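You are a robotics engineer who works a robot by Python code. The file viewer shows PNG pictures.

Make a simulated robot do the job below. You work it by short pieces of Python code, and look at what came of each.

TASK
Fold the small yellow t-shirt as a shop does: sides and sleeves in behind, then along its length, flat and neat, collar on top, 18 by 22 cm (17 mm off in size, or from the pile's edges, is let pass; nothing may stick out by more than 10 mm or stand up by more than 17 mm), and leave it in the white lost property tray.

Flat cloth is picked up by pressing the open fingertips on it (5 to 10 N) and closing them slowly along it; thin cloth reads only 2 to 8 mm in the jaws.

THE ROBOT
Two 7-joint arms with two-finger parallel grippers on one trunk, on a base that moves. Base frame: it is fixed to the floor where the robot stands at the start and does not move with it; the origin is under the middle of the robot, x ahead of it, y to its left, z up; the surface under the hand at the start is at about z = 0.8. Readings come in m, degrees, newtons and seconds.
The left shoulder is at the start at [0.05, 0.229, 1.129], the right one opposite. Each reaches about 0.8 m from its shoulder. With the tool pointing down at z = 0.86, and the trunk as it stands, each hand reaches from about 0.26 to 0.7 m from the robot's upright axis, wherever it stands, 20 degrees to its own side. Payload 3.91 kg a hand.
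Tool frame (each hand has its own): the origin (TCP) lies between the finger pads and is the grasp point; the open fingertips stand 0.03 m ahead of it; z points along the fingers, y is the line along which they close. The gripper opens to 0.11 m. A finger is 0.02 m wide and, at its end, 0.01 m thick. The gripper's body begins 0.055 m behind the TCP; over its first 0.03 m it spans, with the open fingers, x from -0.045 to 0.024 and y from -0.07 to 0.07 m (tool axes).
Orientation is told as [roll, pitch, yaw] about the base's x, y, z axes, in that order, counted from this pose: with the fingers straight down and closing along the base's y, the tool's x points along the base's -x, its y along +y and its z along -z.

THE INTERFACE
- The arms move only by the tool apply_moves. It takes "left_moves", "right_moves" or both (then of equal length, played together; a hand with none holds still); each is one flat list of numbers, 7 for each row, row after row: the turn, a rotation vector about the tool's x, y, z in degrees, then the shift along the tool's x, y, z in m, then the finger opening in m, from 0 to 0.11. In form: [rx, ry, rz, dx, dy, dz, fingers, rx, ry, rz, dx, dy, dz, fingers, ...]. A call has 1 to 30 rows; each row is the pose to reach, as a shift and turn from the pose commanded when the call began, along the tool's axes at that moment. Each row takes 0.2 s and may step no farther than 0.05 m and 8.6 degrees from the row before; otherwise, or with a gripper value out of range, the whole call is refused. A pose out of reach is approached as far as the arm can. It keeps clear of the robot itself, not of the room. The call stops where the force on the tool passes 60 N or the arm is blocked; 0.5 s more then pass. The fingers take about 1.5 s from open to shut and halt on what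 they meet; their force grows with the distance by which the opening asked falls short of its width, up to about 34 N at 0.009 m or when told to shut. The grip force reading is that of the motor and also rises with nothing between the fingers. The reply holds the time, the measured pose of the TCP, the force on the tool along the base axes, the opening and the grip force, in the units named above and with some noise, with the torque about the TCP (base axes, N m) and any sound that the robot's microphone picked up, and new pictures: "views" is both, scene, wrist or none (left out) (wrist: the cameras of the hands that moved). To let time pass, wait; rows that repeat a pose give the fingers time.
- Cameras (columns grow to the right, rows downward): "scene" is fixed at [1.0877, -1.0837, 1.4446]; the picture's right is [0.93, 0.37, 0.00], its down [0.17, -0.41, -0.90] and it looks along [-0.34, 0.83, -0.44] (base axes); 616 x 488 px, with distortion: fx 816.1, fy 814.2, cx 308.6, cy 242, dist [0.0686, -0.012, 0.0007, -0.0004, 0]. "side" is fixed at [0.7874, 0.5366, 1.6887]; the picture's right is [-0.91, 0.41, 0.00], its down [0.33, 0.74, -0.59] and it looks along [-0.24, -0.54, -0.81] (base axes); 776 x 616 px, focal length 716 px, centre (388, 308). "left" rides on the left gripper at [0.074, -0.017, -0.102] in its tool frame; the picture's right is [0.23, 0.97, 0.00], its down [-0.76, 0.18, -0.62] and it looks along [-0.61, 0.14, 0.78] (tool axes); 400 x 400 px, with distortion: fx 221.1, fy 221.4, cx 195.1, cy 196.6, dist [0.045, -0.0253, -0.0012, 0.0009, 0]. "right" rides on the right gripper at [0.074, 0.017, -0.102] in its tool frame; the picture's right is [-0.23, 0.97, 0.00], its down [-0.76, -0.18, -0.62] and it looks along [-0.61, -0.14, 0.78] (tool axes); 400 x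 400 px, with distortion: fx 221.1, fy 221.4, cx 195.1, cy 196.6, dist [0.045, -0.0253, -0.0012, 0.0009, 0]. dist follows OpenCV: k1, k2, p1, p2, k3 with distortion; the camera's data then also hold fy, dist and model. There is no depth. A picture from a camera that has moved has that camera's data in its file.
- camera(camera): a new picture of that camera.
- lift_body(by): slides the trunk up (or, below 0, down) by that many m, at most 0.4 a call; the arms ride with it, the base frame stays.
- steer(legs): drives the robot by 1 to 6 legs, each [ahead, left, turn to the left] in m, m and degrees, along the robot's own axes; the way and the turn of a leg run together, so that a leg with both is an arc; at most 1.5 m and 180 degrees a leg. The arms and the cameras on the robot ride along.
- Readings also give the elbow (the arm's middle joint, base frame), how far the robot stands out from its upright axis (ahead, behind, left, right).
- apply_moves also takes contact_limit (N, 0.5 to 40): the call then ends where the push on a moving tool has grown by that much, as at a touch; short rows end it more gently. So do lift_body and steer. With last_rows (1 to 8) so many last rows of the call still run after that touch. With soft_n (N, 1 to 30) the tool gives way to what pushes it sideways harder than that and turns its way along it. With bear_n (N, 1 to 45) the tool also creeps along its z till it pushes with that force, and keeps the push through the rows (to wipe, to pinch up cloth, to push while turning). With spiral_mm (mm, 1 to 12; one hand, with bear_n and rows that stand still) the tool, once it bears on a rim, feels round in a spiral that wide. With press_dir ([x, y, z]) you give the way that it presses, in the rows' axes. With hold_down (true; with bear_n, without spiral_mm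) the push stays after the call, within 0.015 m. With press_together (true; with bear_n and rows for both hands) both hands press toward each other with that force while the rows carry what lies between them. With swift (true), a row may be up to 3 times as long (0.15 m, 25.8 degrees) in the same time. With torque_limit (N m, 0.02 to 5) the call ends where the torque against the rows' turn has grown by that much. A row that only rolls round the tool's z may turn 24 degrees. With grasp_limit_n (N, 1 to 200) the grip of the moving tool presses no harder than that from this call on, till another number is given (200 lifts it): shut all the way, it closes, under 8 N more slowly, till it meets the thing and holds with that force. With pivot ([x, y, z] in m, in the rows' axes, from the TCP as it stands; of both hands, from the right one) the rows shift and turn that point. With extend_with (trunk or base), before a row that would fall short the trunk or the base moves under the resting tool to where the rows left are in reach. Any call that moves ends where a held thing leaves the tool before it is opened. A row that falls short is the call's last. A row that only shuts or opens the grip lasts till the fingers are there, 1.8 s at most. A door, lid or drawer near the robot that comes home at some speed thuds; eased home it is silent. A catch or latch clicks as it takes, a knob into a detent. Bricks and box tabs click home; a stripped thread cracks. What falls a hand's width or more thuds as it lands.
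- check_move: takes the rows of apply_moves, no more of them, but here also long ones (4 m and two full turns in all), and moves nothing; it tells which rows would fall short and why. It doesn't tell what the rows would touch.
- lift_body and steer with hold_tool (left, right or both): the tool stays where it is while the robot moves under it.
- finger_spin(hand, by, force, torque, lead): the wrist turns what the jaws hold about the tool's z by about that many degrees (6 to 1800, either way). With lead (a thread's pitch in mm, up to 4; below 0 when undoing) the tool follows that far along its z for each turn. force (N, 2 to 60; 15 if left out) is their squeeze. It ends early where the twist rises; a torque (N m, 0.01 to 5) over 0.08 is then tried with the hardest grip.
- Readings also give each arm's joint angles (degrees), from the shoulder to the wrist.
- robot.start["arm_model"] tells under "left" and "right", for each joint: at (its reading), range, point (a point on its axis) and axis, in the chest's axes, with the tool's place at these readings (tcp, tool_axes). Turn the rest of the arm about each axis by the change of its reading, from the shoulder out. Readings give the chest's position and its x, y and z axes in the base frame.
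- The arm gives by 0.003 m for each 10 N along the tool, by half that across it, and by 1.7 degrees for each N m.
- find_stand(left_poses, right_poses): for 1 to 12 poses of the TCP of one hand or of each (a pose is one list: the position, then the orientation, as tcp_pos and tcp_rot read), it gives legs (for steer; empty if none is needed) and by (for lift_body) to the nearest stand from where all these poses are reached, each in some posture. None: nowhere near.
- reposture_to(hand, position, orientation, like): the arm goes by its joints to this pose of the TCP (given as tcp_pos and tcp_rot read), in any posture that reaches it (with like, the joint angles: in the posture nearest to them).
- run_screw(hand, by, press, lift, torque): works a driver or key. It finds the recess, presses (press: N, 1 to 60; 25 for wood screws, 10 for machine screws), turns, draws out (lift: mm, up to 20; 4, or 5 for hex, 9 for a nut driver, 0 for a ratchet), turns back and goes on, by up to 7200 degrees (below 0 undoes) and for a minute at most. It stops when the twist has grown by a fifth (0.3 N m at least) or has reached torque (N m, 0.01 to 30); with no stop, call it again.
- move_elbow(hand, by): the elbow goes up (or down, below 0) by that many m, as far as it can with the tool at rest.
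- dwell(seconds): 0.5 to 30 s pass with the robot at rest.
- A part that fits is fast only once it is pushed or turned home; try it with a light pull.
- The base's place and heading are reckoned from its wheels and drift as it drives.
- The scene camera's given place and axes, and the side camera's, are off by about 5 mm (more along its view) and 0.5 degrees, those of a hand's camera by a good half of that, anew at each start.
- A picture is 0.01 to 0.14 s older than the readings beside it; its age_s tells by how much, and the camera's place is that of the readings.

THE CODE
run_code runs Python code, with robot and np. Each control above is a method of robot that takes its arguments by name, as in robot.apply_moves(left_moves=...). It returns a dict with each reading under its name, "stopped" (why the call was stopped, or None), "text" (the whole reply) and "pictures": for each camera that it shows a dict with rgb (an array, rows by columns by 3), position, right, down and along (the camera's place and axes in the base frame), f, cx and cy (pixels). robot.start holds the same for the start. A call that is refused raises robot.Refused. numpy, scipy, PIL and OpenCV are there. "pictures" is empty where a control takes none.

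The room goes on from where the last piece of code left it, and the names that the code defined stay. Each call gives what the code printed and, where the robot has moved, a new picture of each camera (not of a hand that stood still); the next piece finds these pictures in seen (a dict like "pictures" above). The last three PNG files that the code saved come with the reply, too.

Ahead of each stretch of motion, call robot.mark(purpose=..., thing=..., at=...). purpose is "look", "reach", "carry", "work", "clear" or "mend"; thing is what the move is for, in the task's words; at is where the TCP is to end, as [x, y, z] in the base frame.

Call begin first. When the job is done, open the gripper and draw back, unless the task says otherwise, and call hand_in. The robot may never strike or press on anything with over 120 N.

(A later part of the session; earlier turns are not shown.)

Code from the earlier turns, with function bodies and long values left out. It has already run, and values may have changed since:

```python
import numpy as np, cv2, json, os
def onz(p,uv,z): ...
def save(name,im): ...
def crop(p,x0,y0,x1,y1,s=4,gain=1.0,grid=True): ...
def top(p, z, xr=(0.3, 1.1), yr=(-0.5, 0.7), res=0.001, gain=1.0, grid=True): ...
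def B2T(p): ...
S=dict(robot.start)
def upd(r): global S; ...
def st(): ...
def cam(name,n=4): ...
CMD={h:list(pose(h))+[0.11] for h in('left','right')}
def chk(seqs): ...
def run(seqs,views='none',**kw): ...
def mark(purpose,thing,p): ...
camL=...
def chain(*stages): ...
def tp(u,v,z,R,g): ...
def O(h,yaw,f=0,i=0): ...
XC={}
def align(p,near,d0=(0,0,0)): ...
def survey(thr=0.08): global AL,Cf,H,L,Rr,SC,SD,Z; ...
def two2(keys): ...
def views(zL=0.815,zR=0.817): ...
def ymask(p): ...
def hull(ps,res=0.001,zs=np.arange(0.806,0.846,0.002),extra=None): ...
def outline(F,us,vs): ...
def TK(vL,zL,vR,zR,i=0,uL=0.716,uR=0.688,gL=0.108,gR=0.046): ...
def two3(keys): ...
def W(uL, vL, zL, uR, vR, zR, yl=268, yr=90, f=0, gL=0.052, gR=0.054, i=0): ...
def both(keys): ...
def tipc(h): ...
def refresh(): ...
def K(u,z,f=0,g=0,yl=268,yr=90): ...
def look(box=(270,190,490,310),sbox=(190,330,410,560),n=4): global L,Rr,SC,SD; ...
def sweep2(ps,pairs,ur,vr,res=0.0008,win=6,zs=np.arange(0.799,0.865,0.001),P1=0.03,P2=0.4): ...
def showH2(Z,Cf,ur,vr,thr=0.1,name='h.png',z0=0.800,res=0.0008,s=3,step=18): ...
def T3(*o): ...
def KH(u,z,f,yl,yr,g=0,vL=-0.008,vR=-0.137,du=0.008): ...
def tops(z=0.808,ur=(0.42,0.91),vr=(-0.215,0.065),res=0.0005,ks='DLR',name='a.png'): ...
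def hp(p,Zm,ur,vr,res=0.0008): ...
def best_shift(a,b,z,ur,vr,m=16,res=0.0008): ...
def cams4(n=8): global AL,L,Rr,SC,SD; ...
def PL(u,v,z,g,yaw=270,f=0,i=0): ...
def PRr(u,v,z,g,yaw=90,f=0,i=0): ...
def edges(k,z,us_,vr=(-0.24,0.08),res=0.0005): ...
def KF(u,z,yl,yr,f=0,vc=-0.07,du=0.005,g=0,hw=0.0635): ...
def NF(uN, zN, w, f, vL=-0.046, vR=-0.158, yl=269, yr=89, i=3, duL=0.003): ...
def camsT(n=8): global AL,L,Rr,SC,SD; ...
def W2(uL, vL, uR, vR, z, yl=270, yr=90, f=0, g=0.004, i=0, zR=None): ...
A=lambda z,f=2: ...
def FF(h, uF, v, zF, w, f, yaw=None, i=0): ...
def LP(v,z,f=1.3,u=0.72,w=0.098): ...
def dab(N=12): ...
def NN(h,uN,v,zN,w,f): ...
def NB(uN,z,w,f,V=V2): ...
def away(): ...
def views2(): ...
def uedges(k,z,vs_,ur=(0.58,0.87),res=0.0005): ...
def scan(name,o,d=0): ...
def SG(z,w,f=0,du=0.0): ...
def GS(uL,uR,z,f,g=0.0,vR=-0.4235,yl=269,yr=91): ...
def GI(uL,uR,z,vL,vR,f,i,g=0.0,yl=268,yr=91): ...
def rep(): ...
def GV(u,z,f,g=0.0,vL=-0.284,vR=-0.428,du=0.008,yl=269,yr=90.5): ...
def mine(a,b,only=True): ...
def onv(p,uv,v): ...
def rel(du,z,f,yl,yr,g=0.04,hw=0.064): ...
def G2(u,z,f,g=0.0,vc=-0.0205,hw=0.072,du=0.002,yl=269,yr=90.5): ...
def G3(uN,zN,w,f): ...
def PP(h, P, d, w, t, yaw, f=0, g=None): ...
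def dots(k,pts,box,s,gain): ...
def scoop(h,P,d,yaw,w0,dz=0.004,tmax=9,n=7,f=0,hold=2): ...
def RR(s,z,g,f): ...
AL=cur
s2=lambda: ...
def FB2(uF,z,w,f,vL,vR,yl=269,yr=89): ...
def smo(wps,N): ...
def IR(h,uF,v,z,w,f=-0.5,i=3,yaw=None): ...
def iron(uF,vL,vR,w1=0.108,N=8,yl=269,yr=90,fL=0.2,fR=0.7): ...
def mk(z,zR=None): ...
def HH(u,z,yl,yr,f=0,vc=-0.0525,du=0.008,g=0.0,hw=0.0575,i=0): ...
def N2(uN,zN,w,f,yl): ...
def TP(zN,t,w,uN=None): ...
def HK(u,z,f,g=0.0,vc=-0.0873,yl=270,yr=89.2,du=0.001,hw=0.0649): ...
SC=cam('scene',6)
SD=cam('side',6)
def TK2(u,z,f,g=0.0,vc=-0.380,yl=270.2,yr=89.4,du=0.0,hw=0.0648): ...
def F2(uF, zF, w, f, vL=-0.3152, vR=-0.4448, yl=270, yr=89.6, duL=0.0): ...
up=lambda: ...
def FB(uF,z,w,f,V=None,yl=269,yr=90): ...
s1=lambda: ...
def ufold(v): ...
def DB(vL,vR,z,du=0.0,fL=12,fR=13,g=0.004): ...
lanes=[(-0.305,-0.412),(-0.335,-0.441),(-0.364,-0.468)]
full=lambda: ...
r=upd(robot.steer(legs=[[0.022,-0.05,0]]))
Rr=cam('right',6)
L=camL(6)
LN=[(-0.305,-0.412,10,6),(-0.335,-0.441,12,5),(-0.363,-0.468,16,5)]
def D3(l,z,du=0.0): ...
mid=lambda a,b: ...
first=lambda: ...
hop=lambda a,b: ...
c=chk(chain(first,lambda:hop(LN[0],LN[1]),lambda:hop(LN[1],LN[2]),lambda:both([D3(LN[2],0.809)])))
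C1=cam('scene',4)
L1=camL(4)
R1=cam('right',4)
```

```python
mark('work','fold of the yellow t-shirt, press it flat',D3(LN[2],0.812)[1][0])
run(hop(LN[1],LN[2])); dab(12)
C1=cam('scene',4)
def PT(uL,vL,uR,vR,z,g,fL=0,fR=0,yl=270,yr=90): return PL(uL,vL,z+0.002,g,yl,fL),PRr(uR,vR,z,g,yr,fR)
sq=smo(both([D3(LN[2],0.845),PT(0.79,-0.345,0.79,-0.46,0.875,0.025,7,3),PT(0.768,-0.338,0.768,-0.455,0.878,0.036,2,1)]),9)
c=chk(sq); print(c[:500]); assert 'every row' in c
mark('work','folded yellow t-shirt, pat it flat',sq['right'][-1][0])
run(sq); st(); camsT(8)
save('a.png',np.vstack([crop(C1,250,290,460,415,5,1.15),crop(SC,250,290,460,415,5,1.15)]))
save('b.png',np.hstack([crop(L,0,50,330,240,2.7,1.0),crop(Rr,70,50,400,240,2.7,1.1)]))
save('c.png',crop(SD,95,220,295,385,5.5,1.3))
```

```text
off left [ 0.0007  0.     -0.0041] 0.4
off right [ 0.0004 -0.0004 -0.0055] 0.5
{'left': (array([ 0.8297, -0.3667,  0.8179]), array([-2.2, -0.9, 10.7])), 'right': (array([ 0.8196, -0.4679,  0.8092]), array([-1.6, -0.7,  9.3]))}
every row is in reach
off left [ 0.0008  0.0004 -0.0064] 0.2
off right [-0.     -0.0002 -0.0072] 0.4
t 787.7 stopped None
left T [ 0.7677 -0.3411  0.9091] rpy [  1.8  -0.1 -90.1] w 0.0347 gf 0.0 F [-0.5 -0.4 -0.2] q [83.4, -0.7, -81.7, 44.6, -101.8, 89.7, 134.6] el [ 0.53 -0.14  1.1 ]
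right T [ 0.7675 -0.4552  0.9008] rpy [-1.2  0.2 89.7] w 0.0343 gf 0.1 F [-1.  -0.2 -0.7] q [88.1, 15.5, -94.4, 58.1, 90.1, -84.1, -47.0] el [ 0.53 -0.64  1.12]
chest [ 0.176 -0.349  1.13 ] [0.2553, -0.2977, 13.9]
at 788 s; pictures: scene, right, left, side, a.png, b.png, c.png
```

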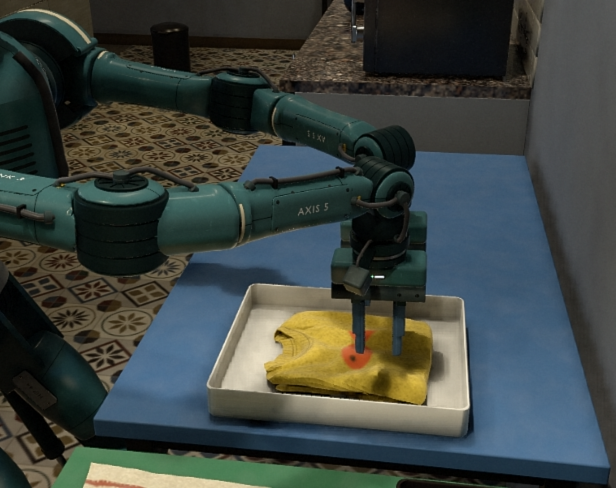

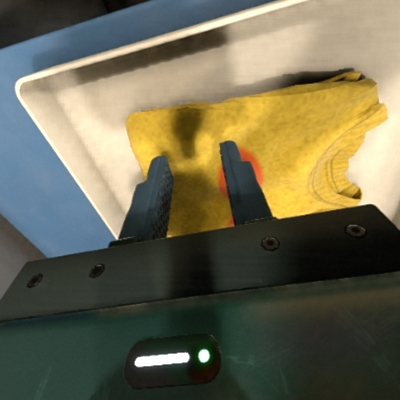

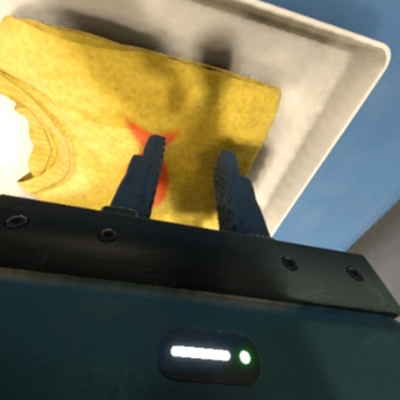

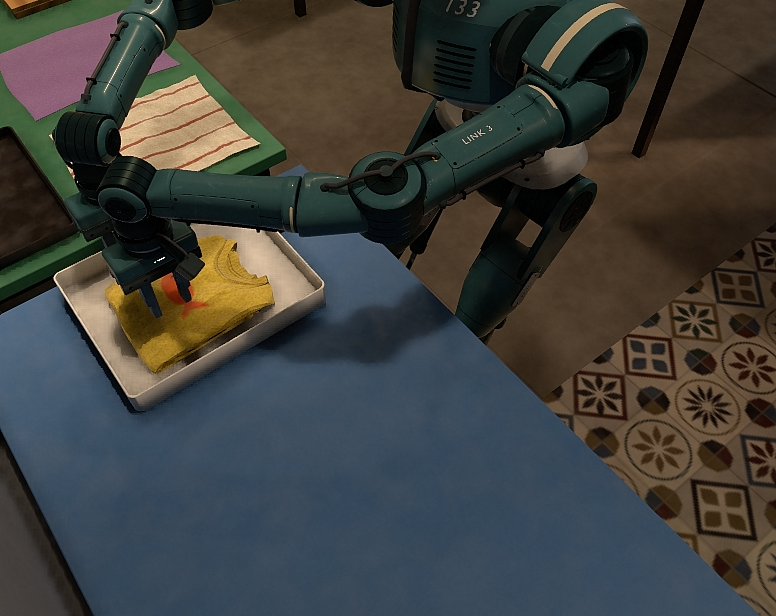

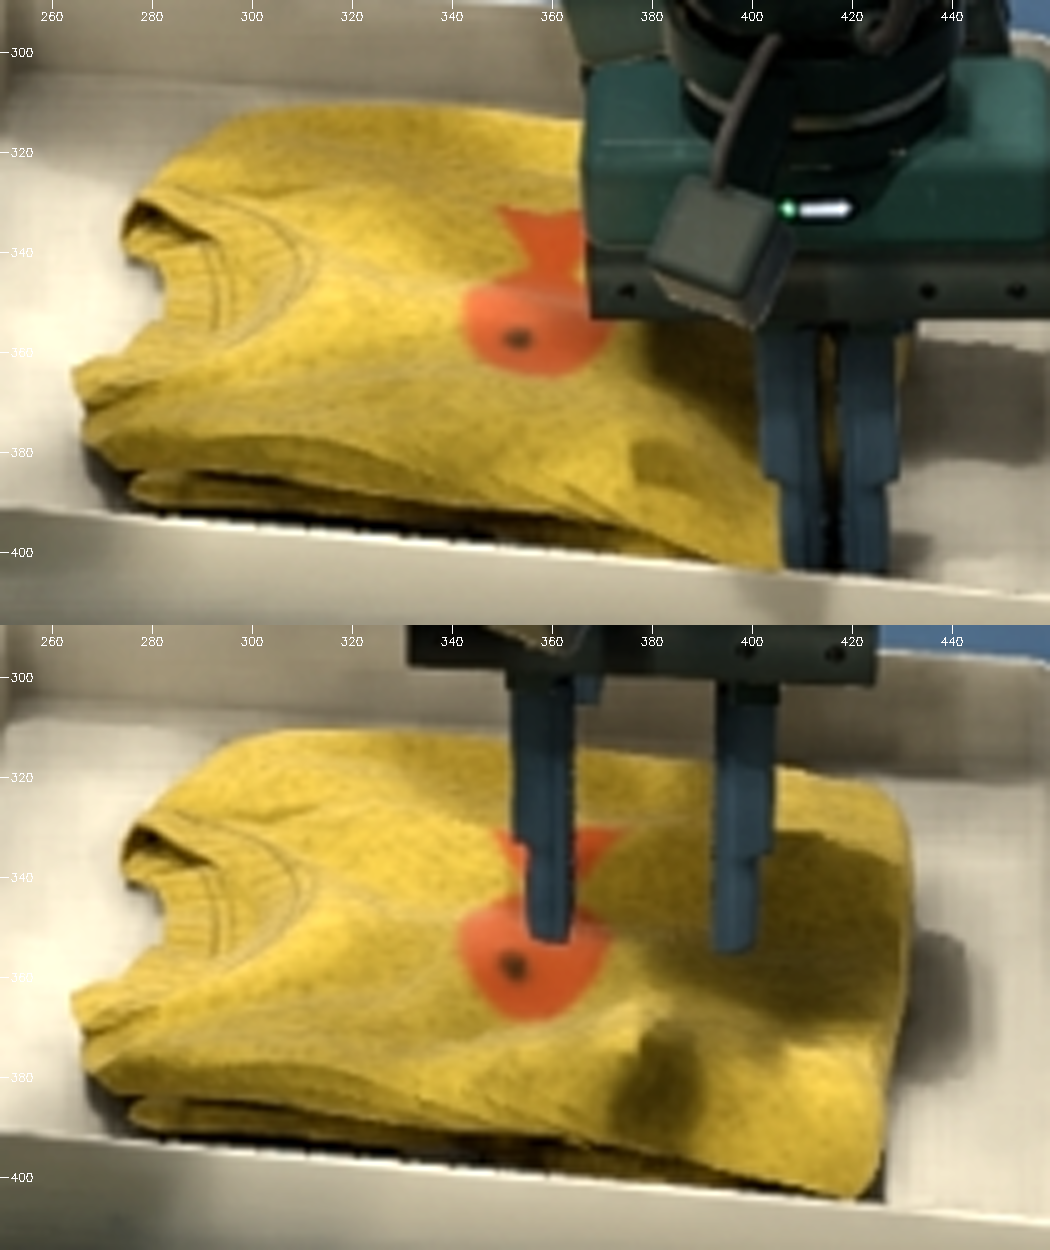

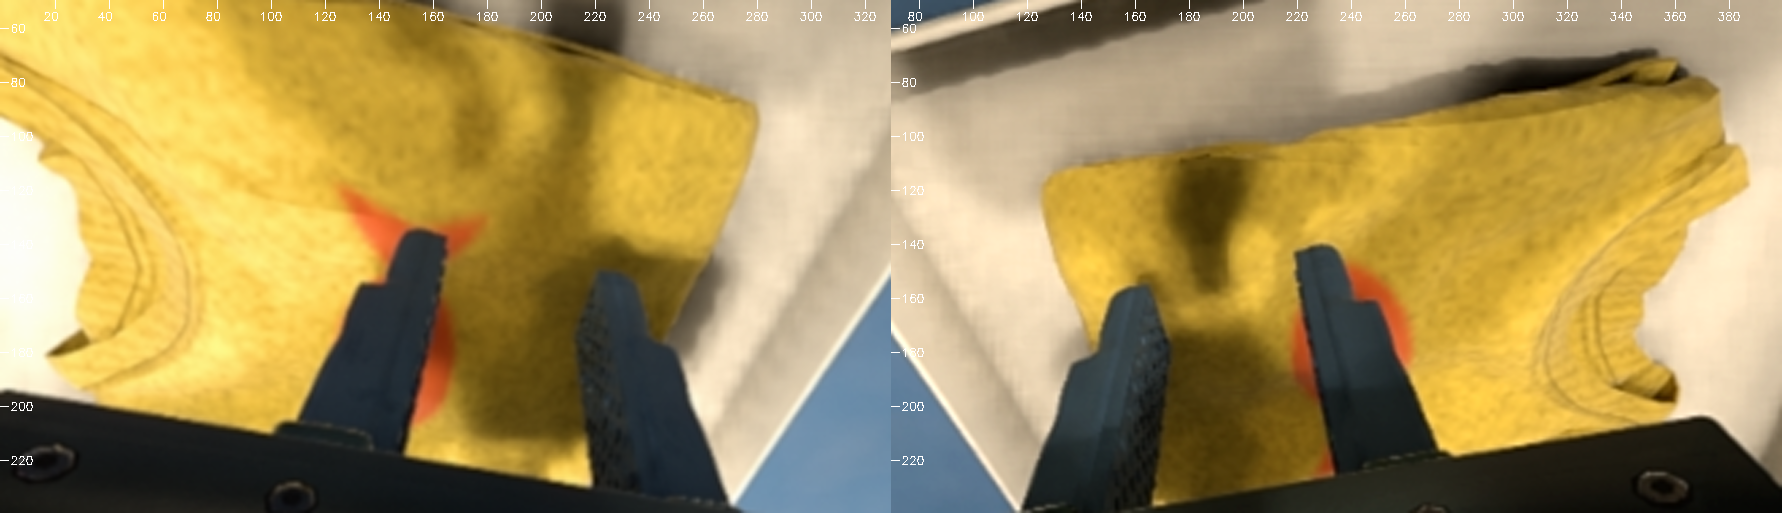

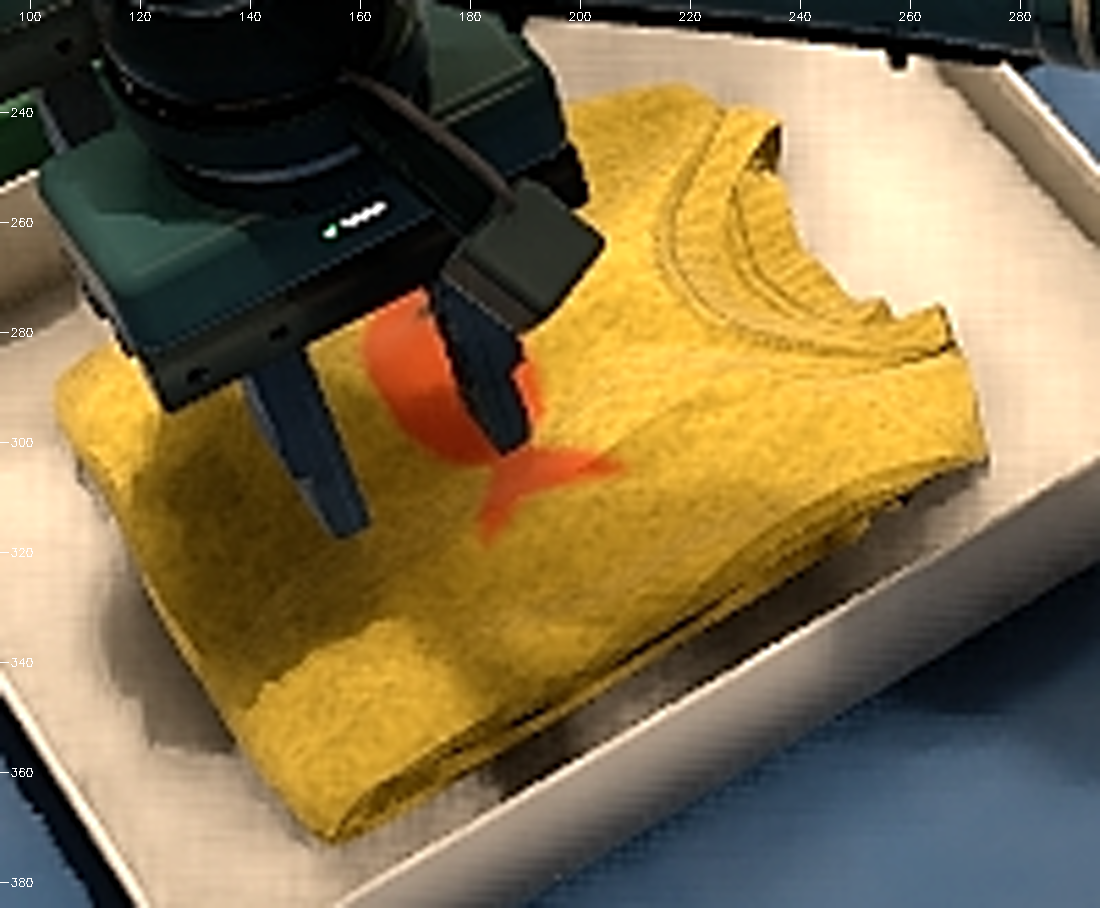

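```python
survey(0.06)
```

```text
L [ 0.0017  0.0026 -0.0069 -0.0009 -0.0002  0.0011] 10
R [ 0.0031  0.0008  0.0023  0.0005 -0.0009 -0.0003] 14
height pct [ 6. 16. 22. 24. 30. 51.]
at 788 s; pictures: h.png
```

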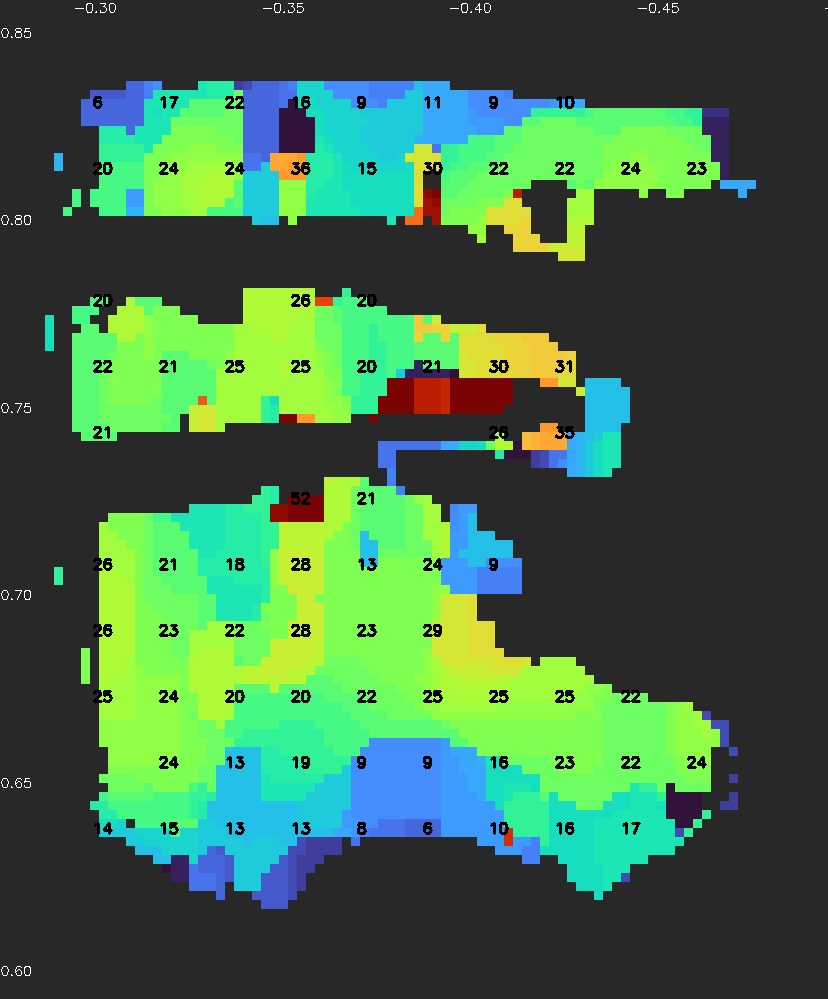

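```python
Lh=tp(0.605,-0.29,0.955,O('left',250,5),0.05)
sq=smo({'left':[tp(0.73,-0.32,0.915,O('left',265,3),0.04),tp(0.66,-0.30,0.945,O('left',256,4),0.046),Lh],
        'right':[PRr(0.769,-0.446,0.858,0.02,90,0),PRr(0.770,-0.443,0.838,0.012,90,0),PRr(0.770,-0.443,0.818,0.012,90,0)]},11)
c=chk(sq); print(c[:500]); assert 'every row' in c
mark('work','folded yellow t-shirt, pat it flat',sq['right'][-1][0])
run(sq); run({'right':[tuple(CMD['right'])]*5},bear_n=12); print(tipc('right').round(4),B2T(S['right_force']).round(1))
C1=cam('scene',4)
sq=smo({'right':[PRr(0.770,-0.443,0.85,0.012,90,0),PRr(0.735,-0.445,0.895,0.014,92,1),PRr(0.70,-0.45,0.915,0.016,94,2)]},8)
run(sq); st(); survey(0.06)
save('a.png',np.vstack([crop(C1,250,290,460,415,5,1.15),crop(SC,250,290,460,415,5,1.15)]))
save('c.png',crop(SD,95,220,295,385,5.5,1.3))
```

```text
every row is in reach
[ 0.7706 -0.4424  0.8102] [-2.2 -1.6 11.8]
off right [ 0.0002 -0.0007 -0.0057] 0.4
t 793.8 stopped None
left T [ 0.6025 -0.2905  0.9848] rpy [   4.8    1.7 -109.8] w 0.0491 gf 0.0 F [-0.1 -0.6 -0.6] q [86.3, 25.5, -77.3, 105.8, -95.4, 100.6, 149.1] el [ 0.51 -0.01  1.11]
right T [ 0.6992 -0.4507  0.9393] rpy [-2.  -0.2 93.8] w 0.0144 gf 0.1 F [-1.   0.  -0.5] q [91.1, 25.6, -91.4, 83.1, 89.6, -87.8, -36.3] el [ 0.51 -0.69  1.13]
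chest [ 0.177 -0.349  1.128] [0.2553, -0.2977, 13.9]
L [-0.0001  0.0005 -0.0083  0.0065 -0.0013  0.0106] 34
R [ 0.001  -0.0004  0.0019  0.0016 -0.0005  0.001 ] 24
height pct [14. 20. 23. 25. 28. 32.]
at 794 s; pictures: scene, right, left, side, h.png, a.png, c.png
```

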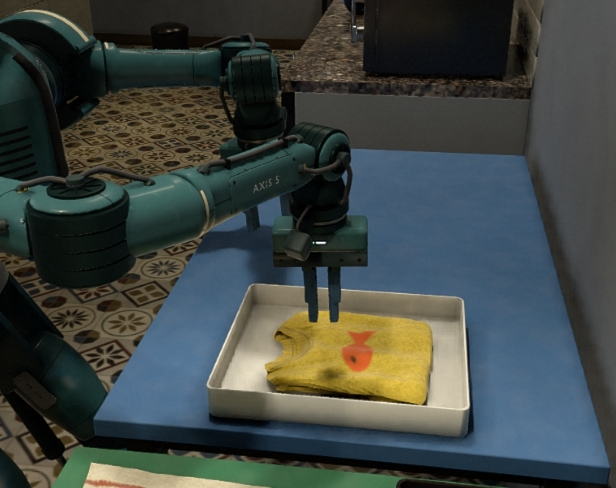

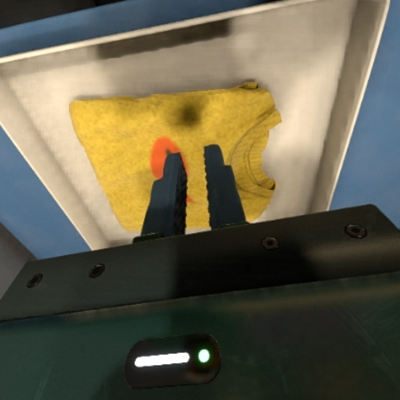

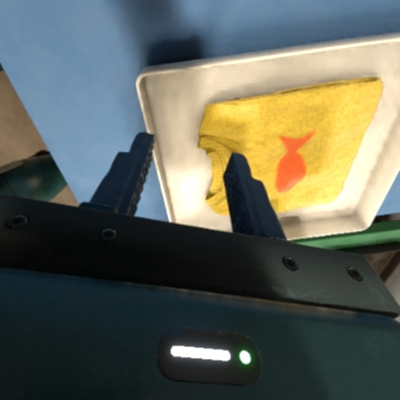

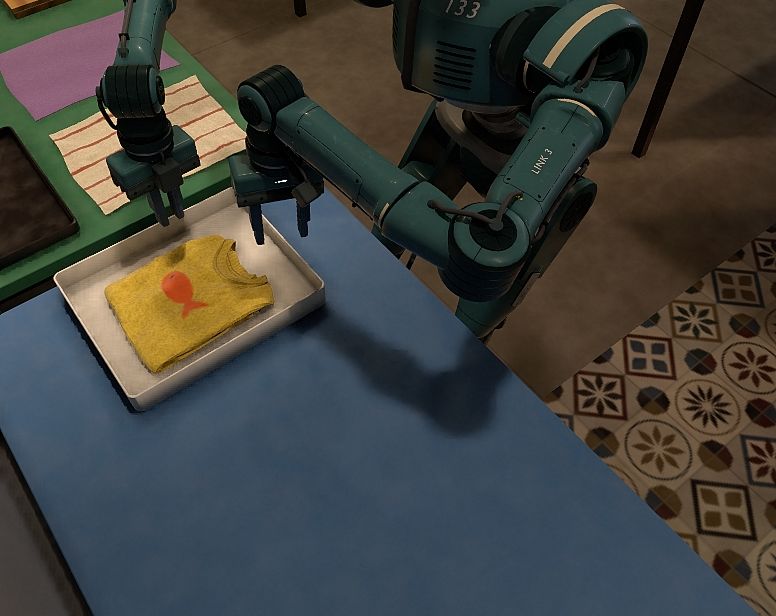

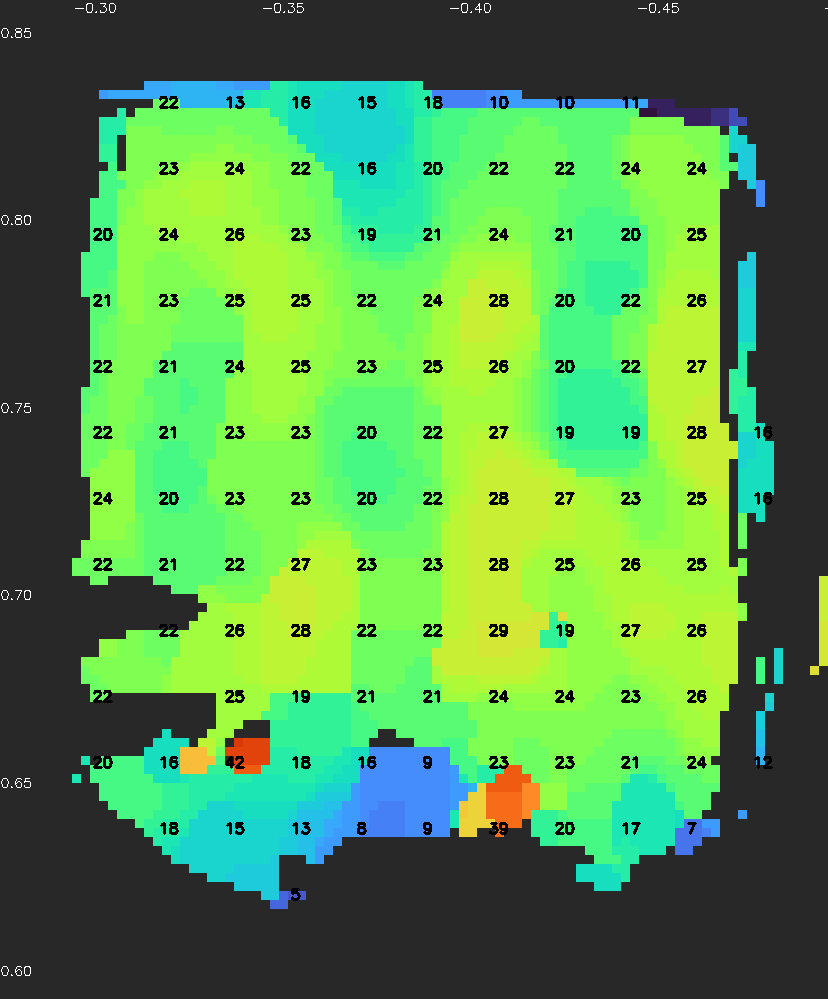

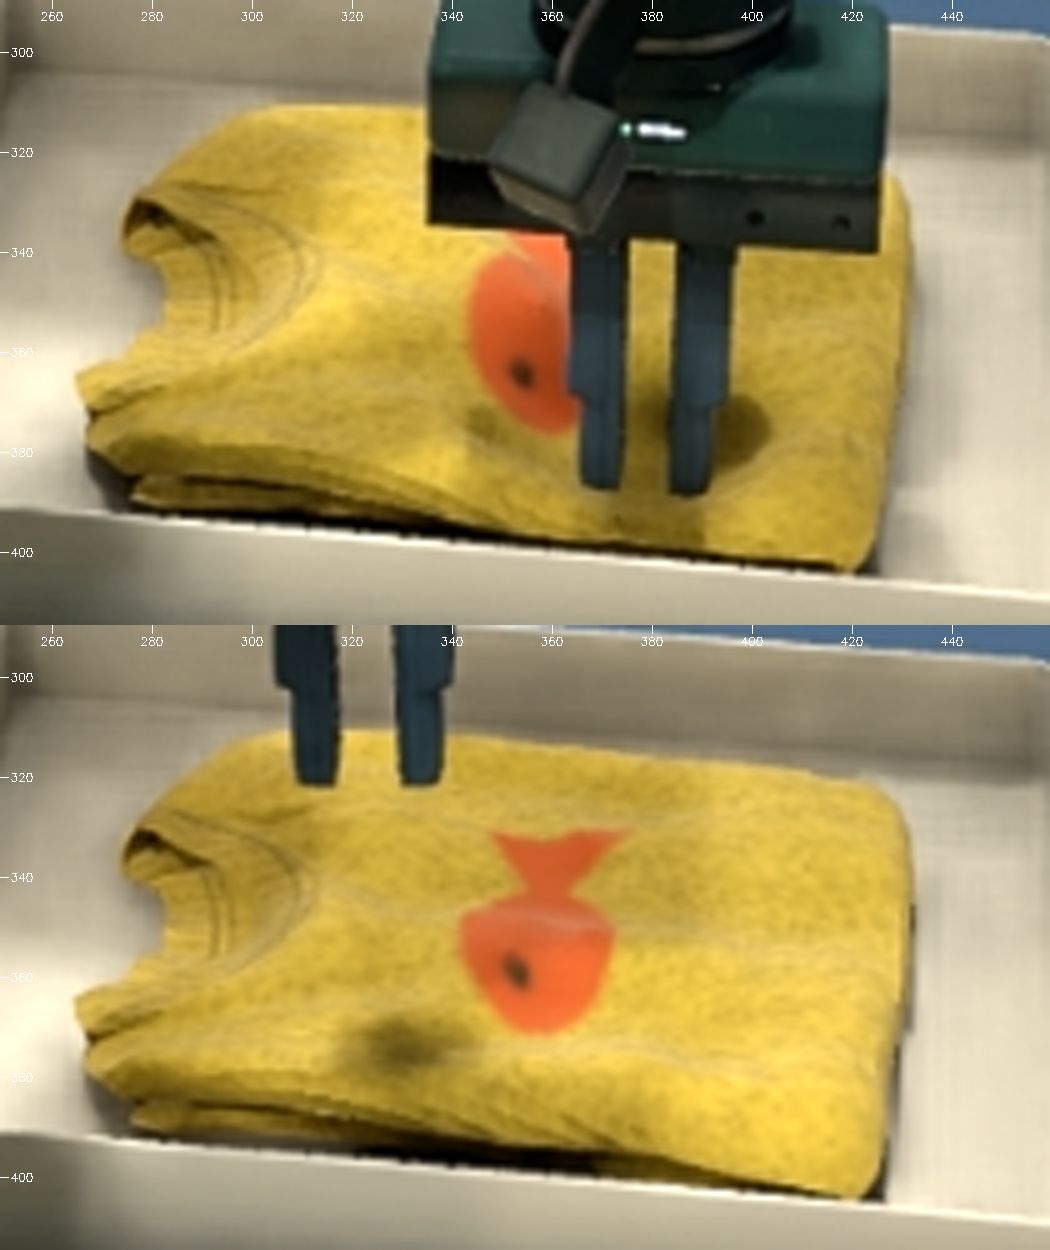

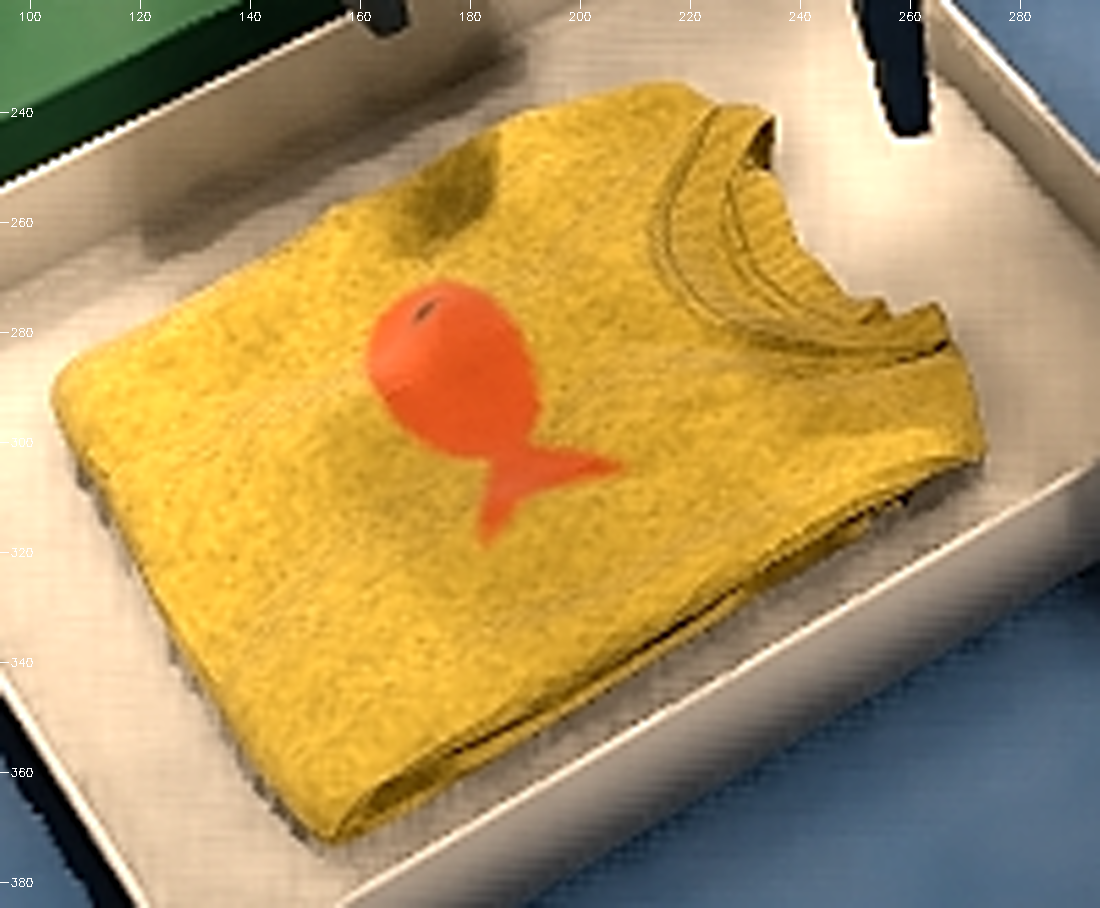

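```python
ims=[np.array(top(AL[k],z,(0.60,0.855),(-0.50,-0.27),0.00038,g))[:670,:600] for k,g,z in (('L',0.9,0.817),('R',1.0,0.817),('C',1.1,0.812))]
save('b.png',np.hstack(ims))
us_=np.arange(0.635,0.835,0.02)
for k,z in (('L',0.815),('D',0.811),('D',0.815)): print(k,z,'left',[(e[0],e[1]) for e in edges(k,z,us_,(-0.34,-0.27)) if e])
for k,z in (('R',0.81),('R',0.82),('C',0.811)): print(k,z,'right',[(e[0],e[2]) for e in edges(k,z,us_,(-0.51,-0.43)) if e])
for k,z in (('D',0.814),('C',0.814),('R',0.814)): print(k,uedges(k,z,[-0.305,-0.32,-0.345,-0.385,-0.41,-0.432,-0.45,-0.465]))
save('a.png',np.hstack([crop(Rr,190,65,290,135,8,1.2),crop(L,185,80,285,150,8,1.0)]))
```

```text
L 0.815 left [(0.64, -0.298), (0.66, -0.297), (0.68, -0.296), (0.7, -0.296), (0.72, -0.294), (0.74, -0.294), (0.76, -0.294), (0.78, -0.292), (0.8, -0.293), (0.82, -0.293)]
D 0.811 left [(0.64, -0.298), (0.66, -0.298), (0.68, -0.294), (0.7, -0.294), (0.72, -0.294), (0.74, -0.293), (0.76, -0.292), (0.78, -0.291), (0.8, -0.29), (0.82, -0.29)]
D 0.815 left [(0.64, -0.295), (0.66, -0.295), (0.68, -0.293), (0.7, -0.292), (0.72, -0.291), (0.74, -0.29), (0.76, -0.289), (0.78, -0.288), (0.8, -0.287), (0.82, -0.287)]
R 0.81 right [(0.64, -0.463), (0.66, -0.47), (0.68, -0.469), (0.7, -0.471), (0.72, -0.472), (0.74, -0.474), (0.76, -0.473), (0.78, -0.477), (0.8, -0.478), (0.82, -0.48)]
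R 0.82 right [(0.64, -0.463), (0.66, -0.473), (0.68, -0.471), (0.7, -0.474), (0.72, -0.474), (0.74, -0.476), (0.76, -0.476), (0.78, -0.48), (0.8, -0.481), (0.82, -0.482)]
C 0.811 right [(0.64, -0.462), (0.66, -0.479), (0.68, -0.476), (0.7, -0.475), (0.72, -0.477), (0.74, -0.476), (0.76, -0.477), (0.78, -0.479), (0.8, -0.478), (0.82, -0.479)]
D [(-0.305, 0.63, 0.841, 0.21), (-0.32, 0.624, 0.842, 0.218), (-0.345, 0.618, 0.841, 0.223), (-0.385, 0.637, 0.84, 0.203), (-0.41, 0.632, 0.837, 0.205), (-0.432, 0.622, 0.836, 0.214), (-0.45, 0.626, 0.835, 0.209), (-0.465, 0.632, 0.833, 0.201)]
C [(-0.305, 0.631, 0.839, 0.207), (-0.32, 0.625, 0.84, 0.215), (-0.345, 0.619, 0.842, 0.222), (-0.385, 0.637, 0.841, 0.204), (-0.41, 0.631, 0.838, 0.207), (-0.432, 0.621, 0.836, 0.215), (-0.45, 0.626, 0.835, 0.208), (-0.465, 0.634, 0.835, 0.2)]
R [(-0.305, 0.631, 0.842, 0.21), (-0.32, 0.623, 0.842, 0.219), (-0.345, 0.618, 0.841, 0.222), (-0.385, 0.636, 0.84, 0.203), (-0.41, 0.631, 0.837, 0.206), (-0.432, 0.619, 0.835, 0.216), (-0.45, 0.626, 0.836, 0.21), (-0.465, 0.638, 0.832, 0.194)]
at 794 s; pictures: b.png, a.png
```

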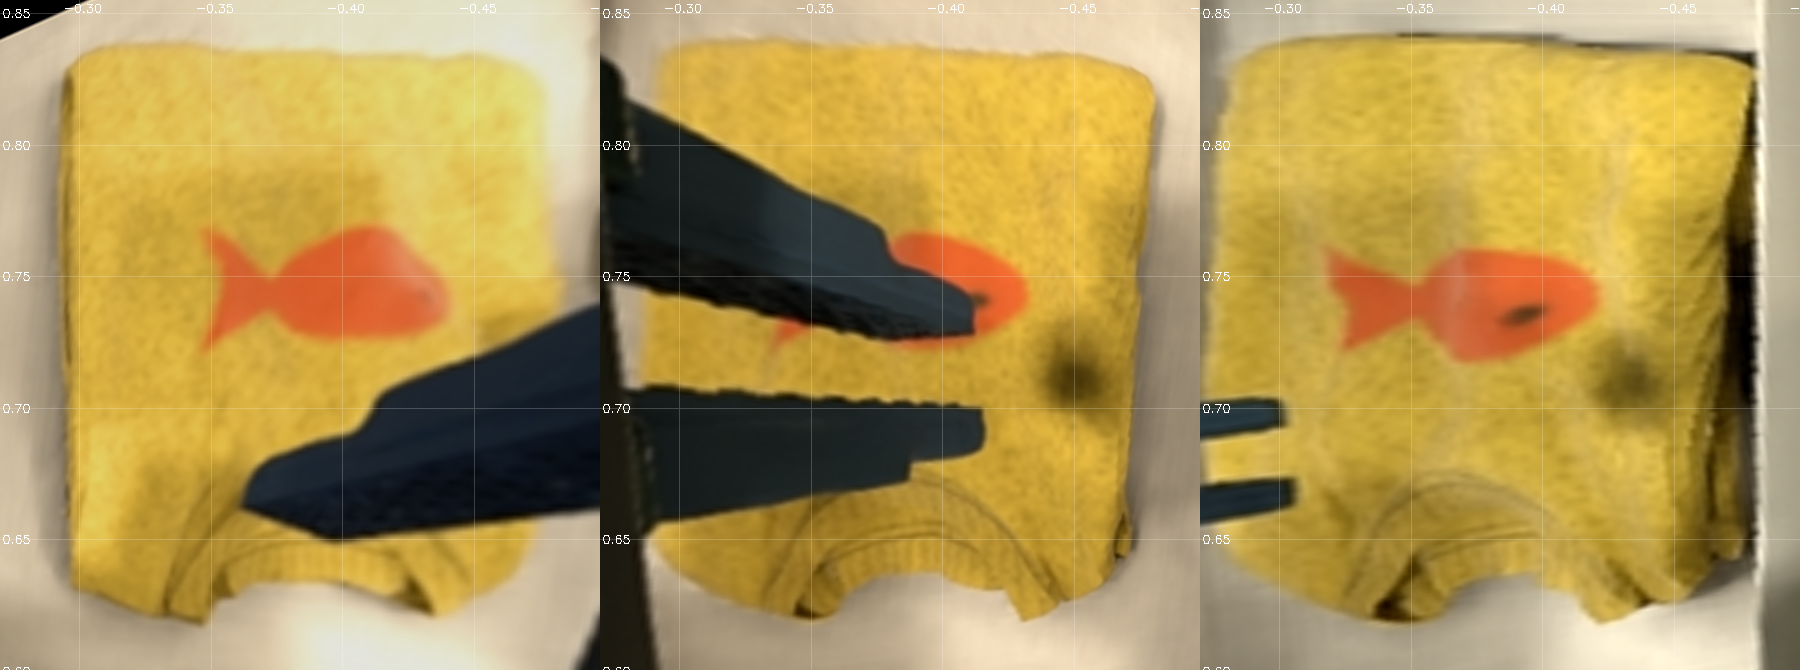

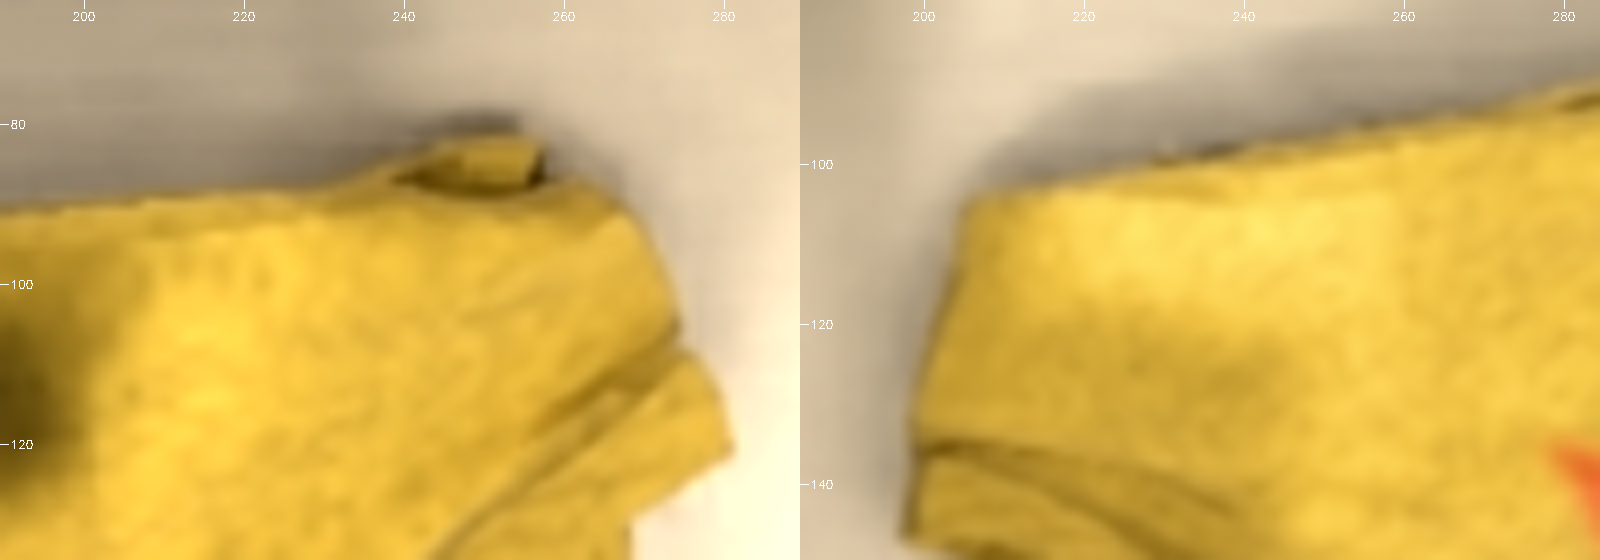

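```python
sq=smo({'left':[tp(0.57,-0.272,0.972,O('left',246,5),0.07),tp(0.535,-0.255,0.985,O('left',242,5),0.09)],
        'right':[tp(0.62,-0.475,0.958,O('right',102,4),0.055),tp(0.535,-0.50,0.982,O('right',110,5),0.09)]},11)
c=chk(sq); print(c[:500]); assert 'every row' in c
mark('clear','folded yellow t-shirt',sq['right'][-1][0])
run(sq); st(); survey(0.08)
save('a.png',np.vstack([np.array(crop(SC,240,290,440,410,5.5,1.1))[:660,:1100],np.array(crop(SD,95,220,295,385,5.5,1.3))[:880,:1100]]))
s0=robot.start['pictures']
save('b.png',np.vstack([np.hstack([s0['scene']['rgb'],SC['rgb'].astype(np.uint8),np.zeros((488,320,3),np.uint8)]),np.hstack([s0['side']['rgb'],SD['rgb'].astype(np.uint8)])]))
```

```text
every row is in reach
t 796.5 stopped None
left T [ 0.5325 -0.2563  1.0152] rpy [   4.4    2.4 -117.7] w 0.0893 gf 0.0 F [-0.2 -0.7 -0.5] q [93.2, 34.2, -78.0, 122.5, -85.3, 100.1, 150.7] el [0.49 0.04 1.15]
right T [ 0.5329 -0.5     1.0121] rpy [ -4.6   1.8 109.8] w 0.0889 gf 0.1 F [-1.  -0.2 -0.7] q [99.7, 46.9, -85.2, 126.8, 97.5, -94.7, -29.7] el [ 0.45 -0.79  1.17]
chest [ 0.177 -0.349  1.129] [0.2553, -0.2977, 13.9]
L [ 0.002   0.0005 -0.0106  0.0006  0.002   0.0064] 34
R [ 0.0007 -0.0019 -0.0001 -0.0009  0.0016  0.0034] 37
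height pct [ 9. 20. 23. 25. 28. 32.]
at 796 s; pictures: scene, right, left, side, h.png, a.png, b.png
```

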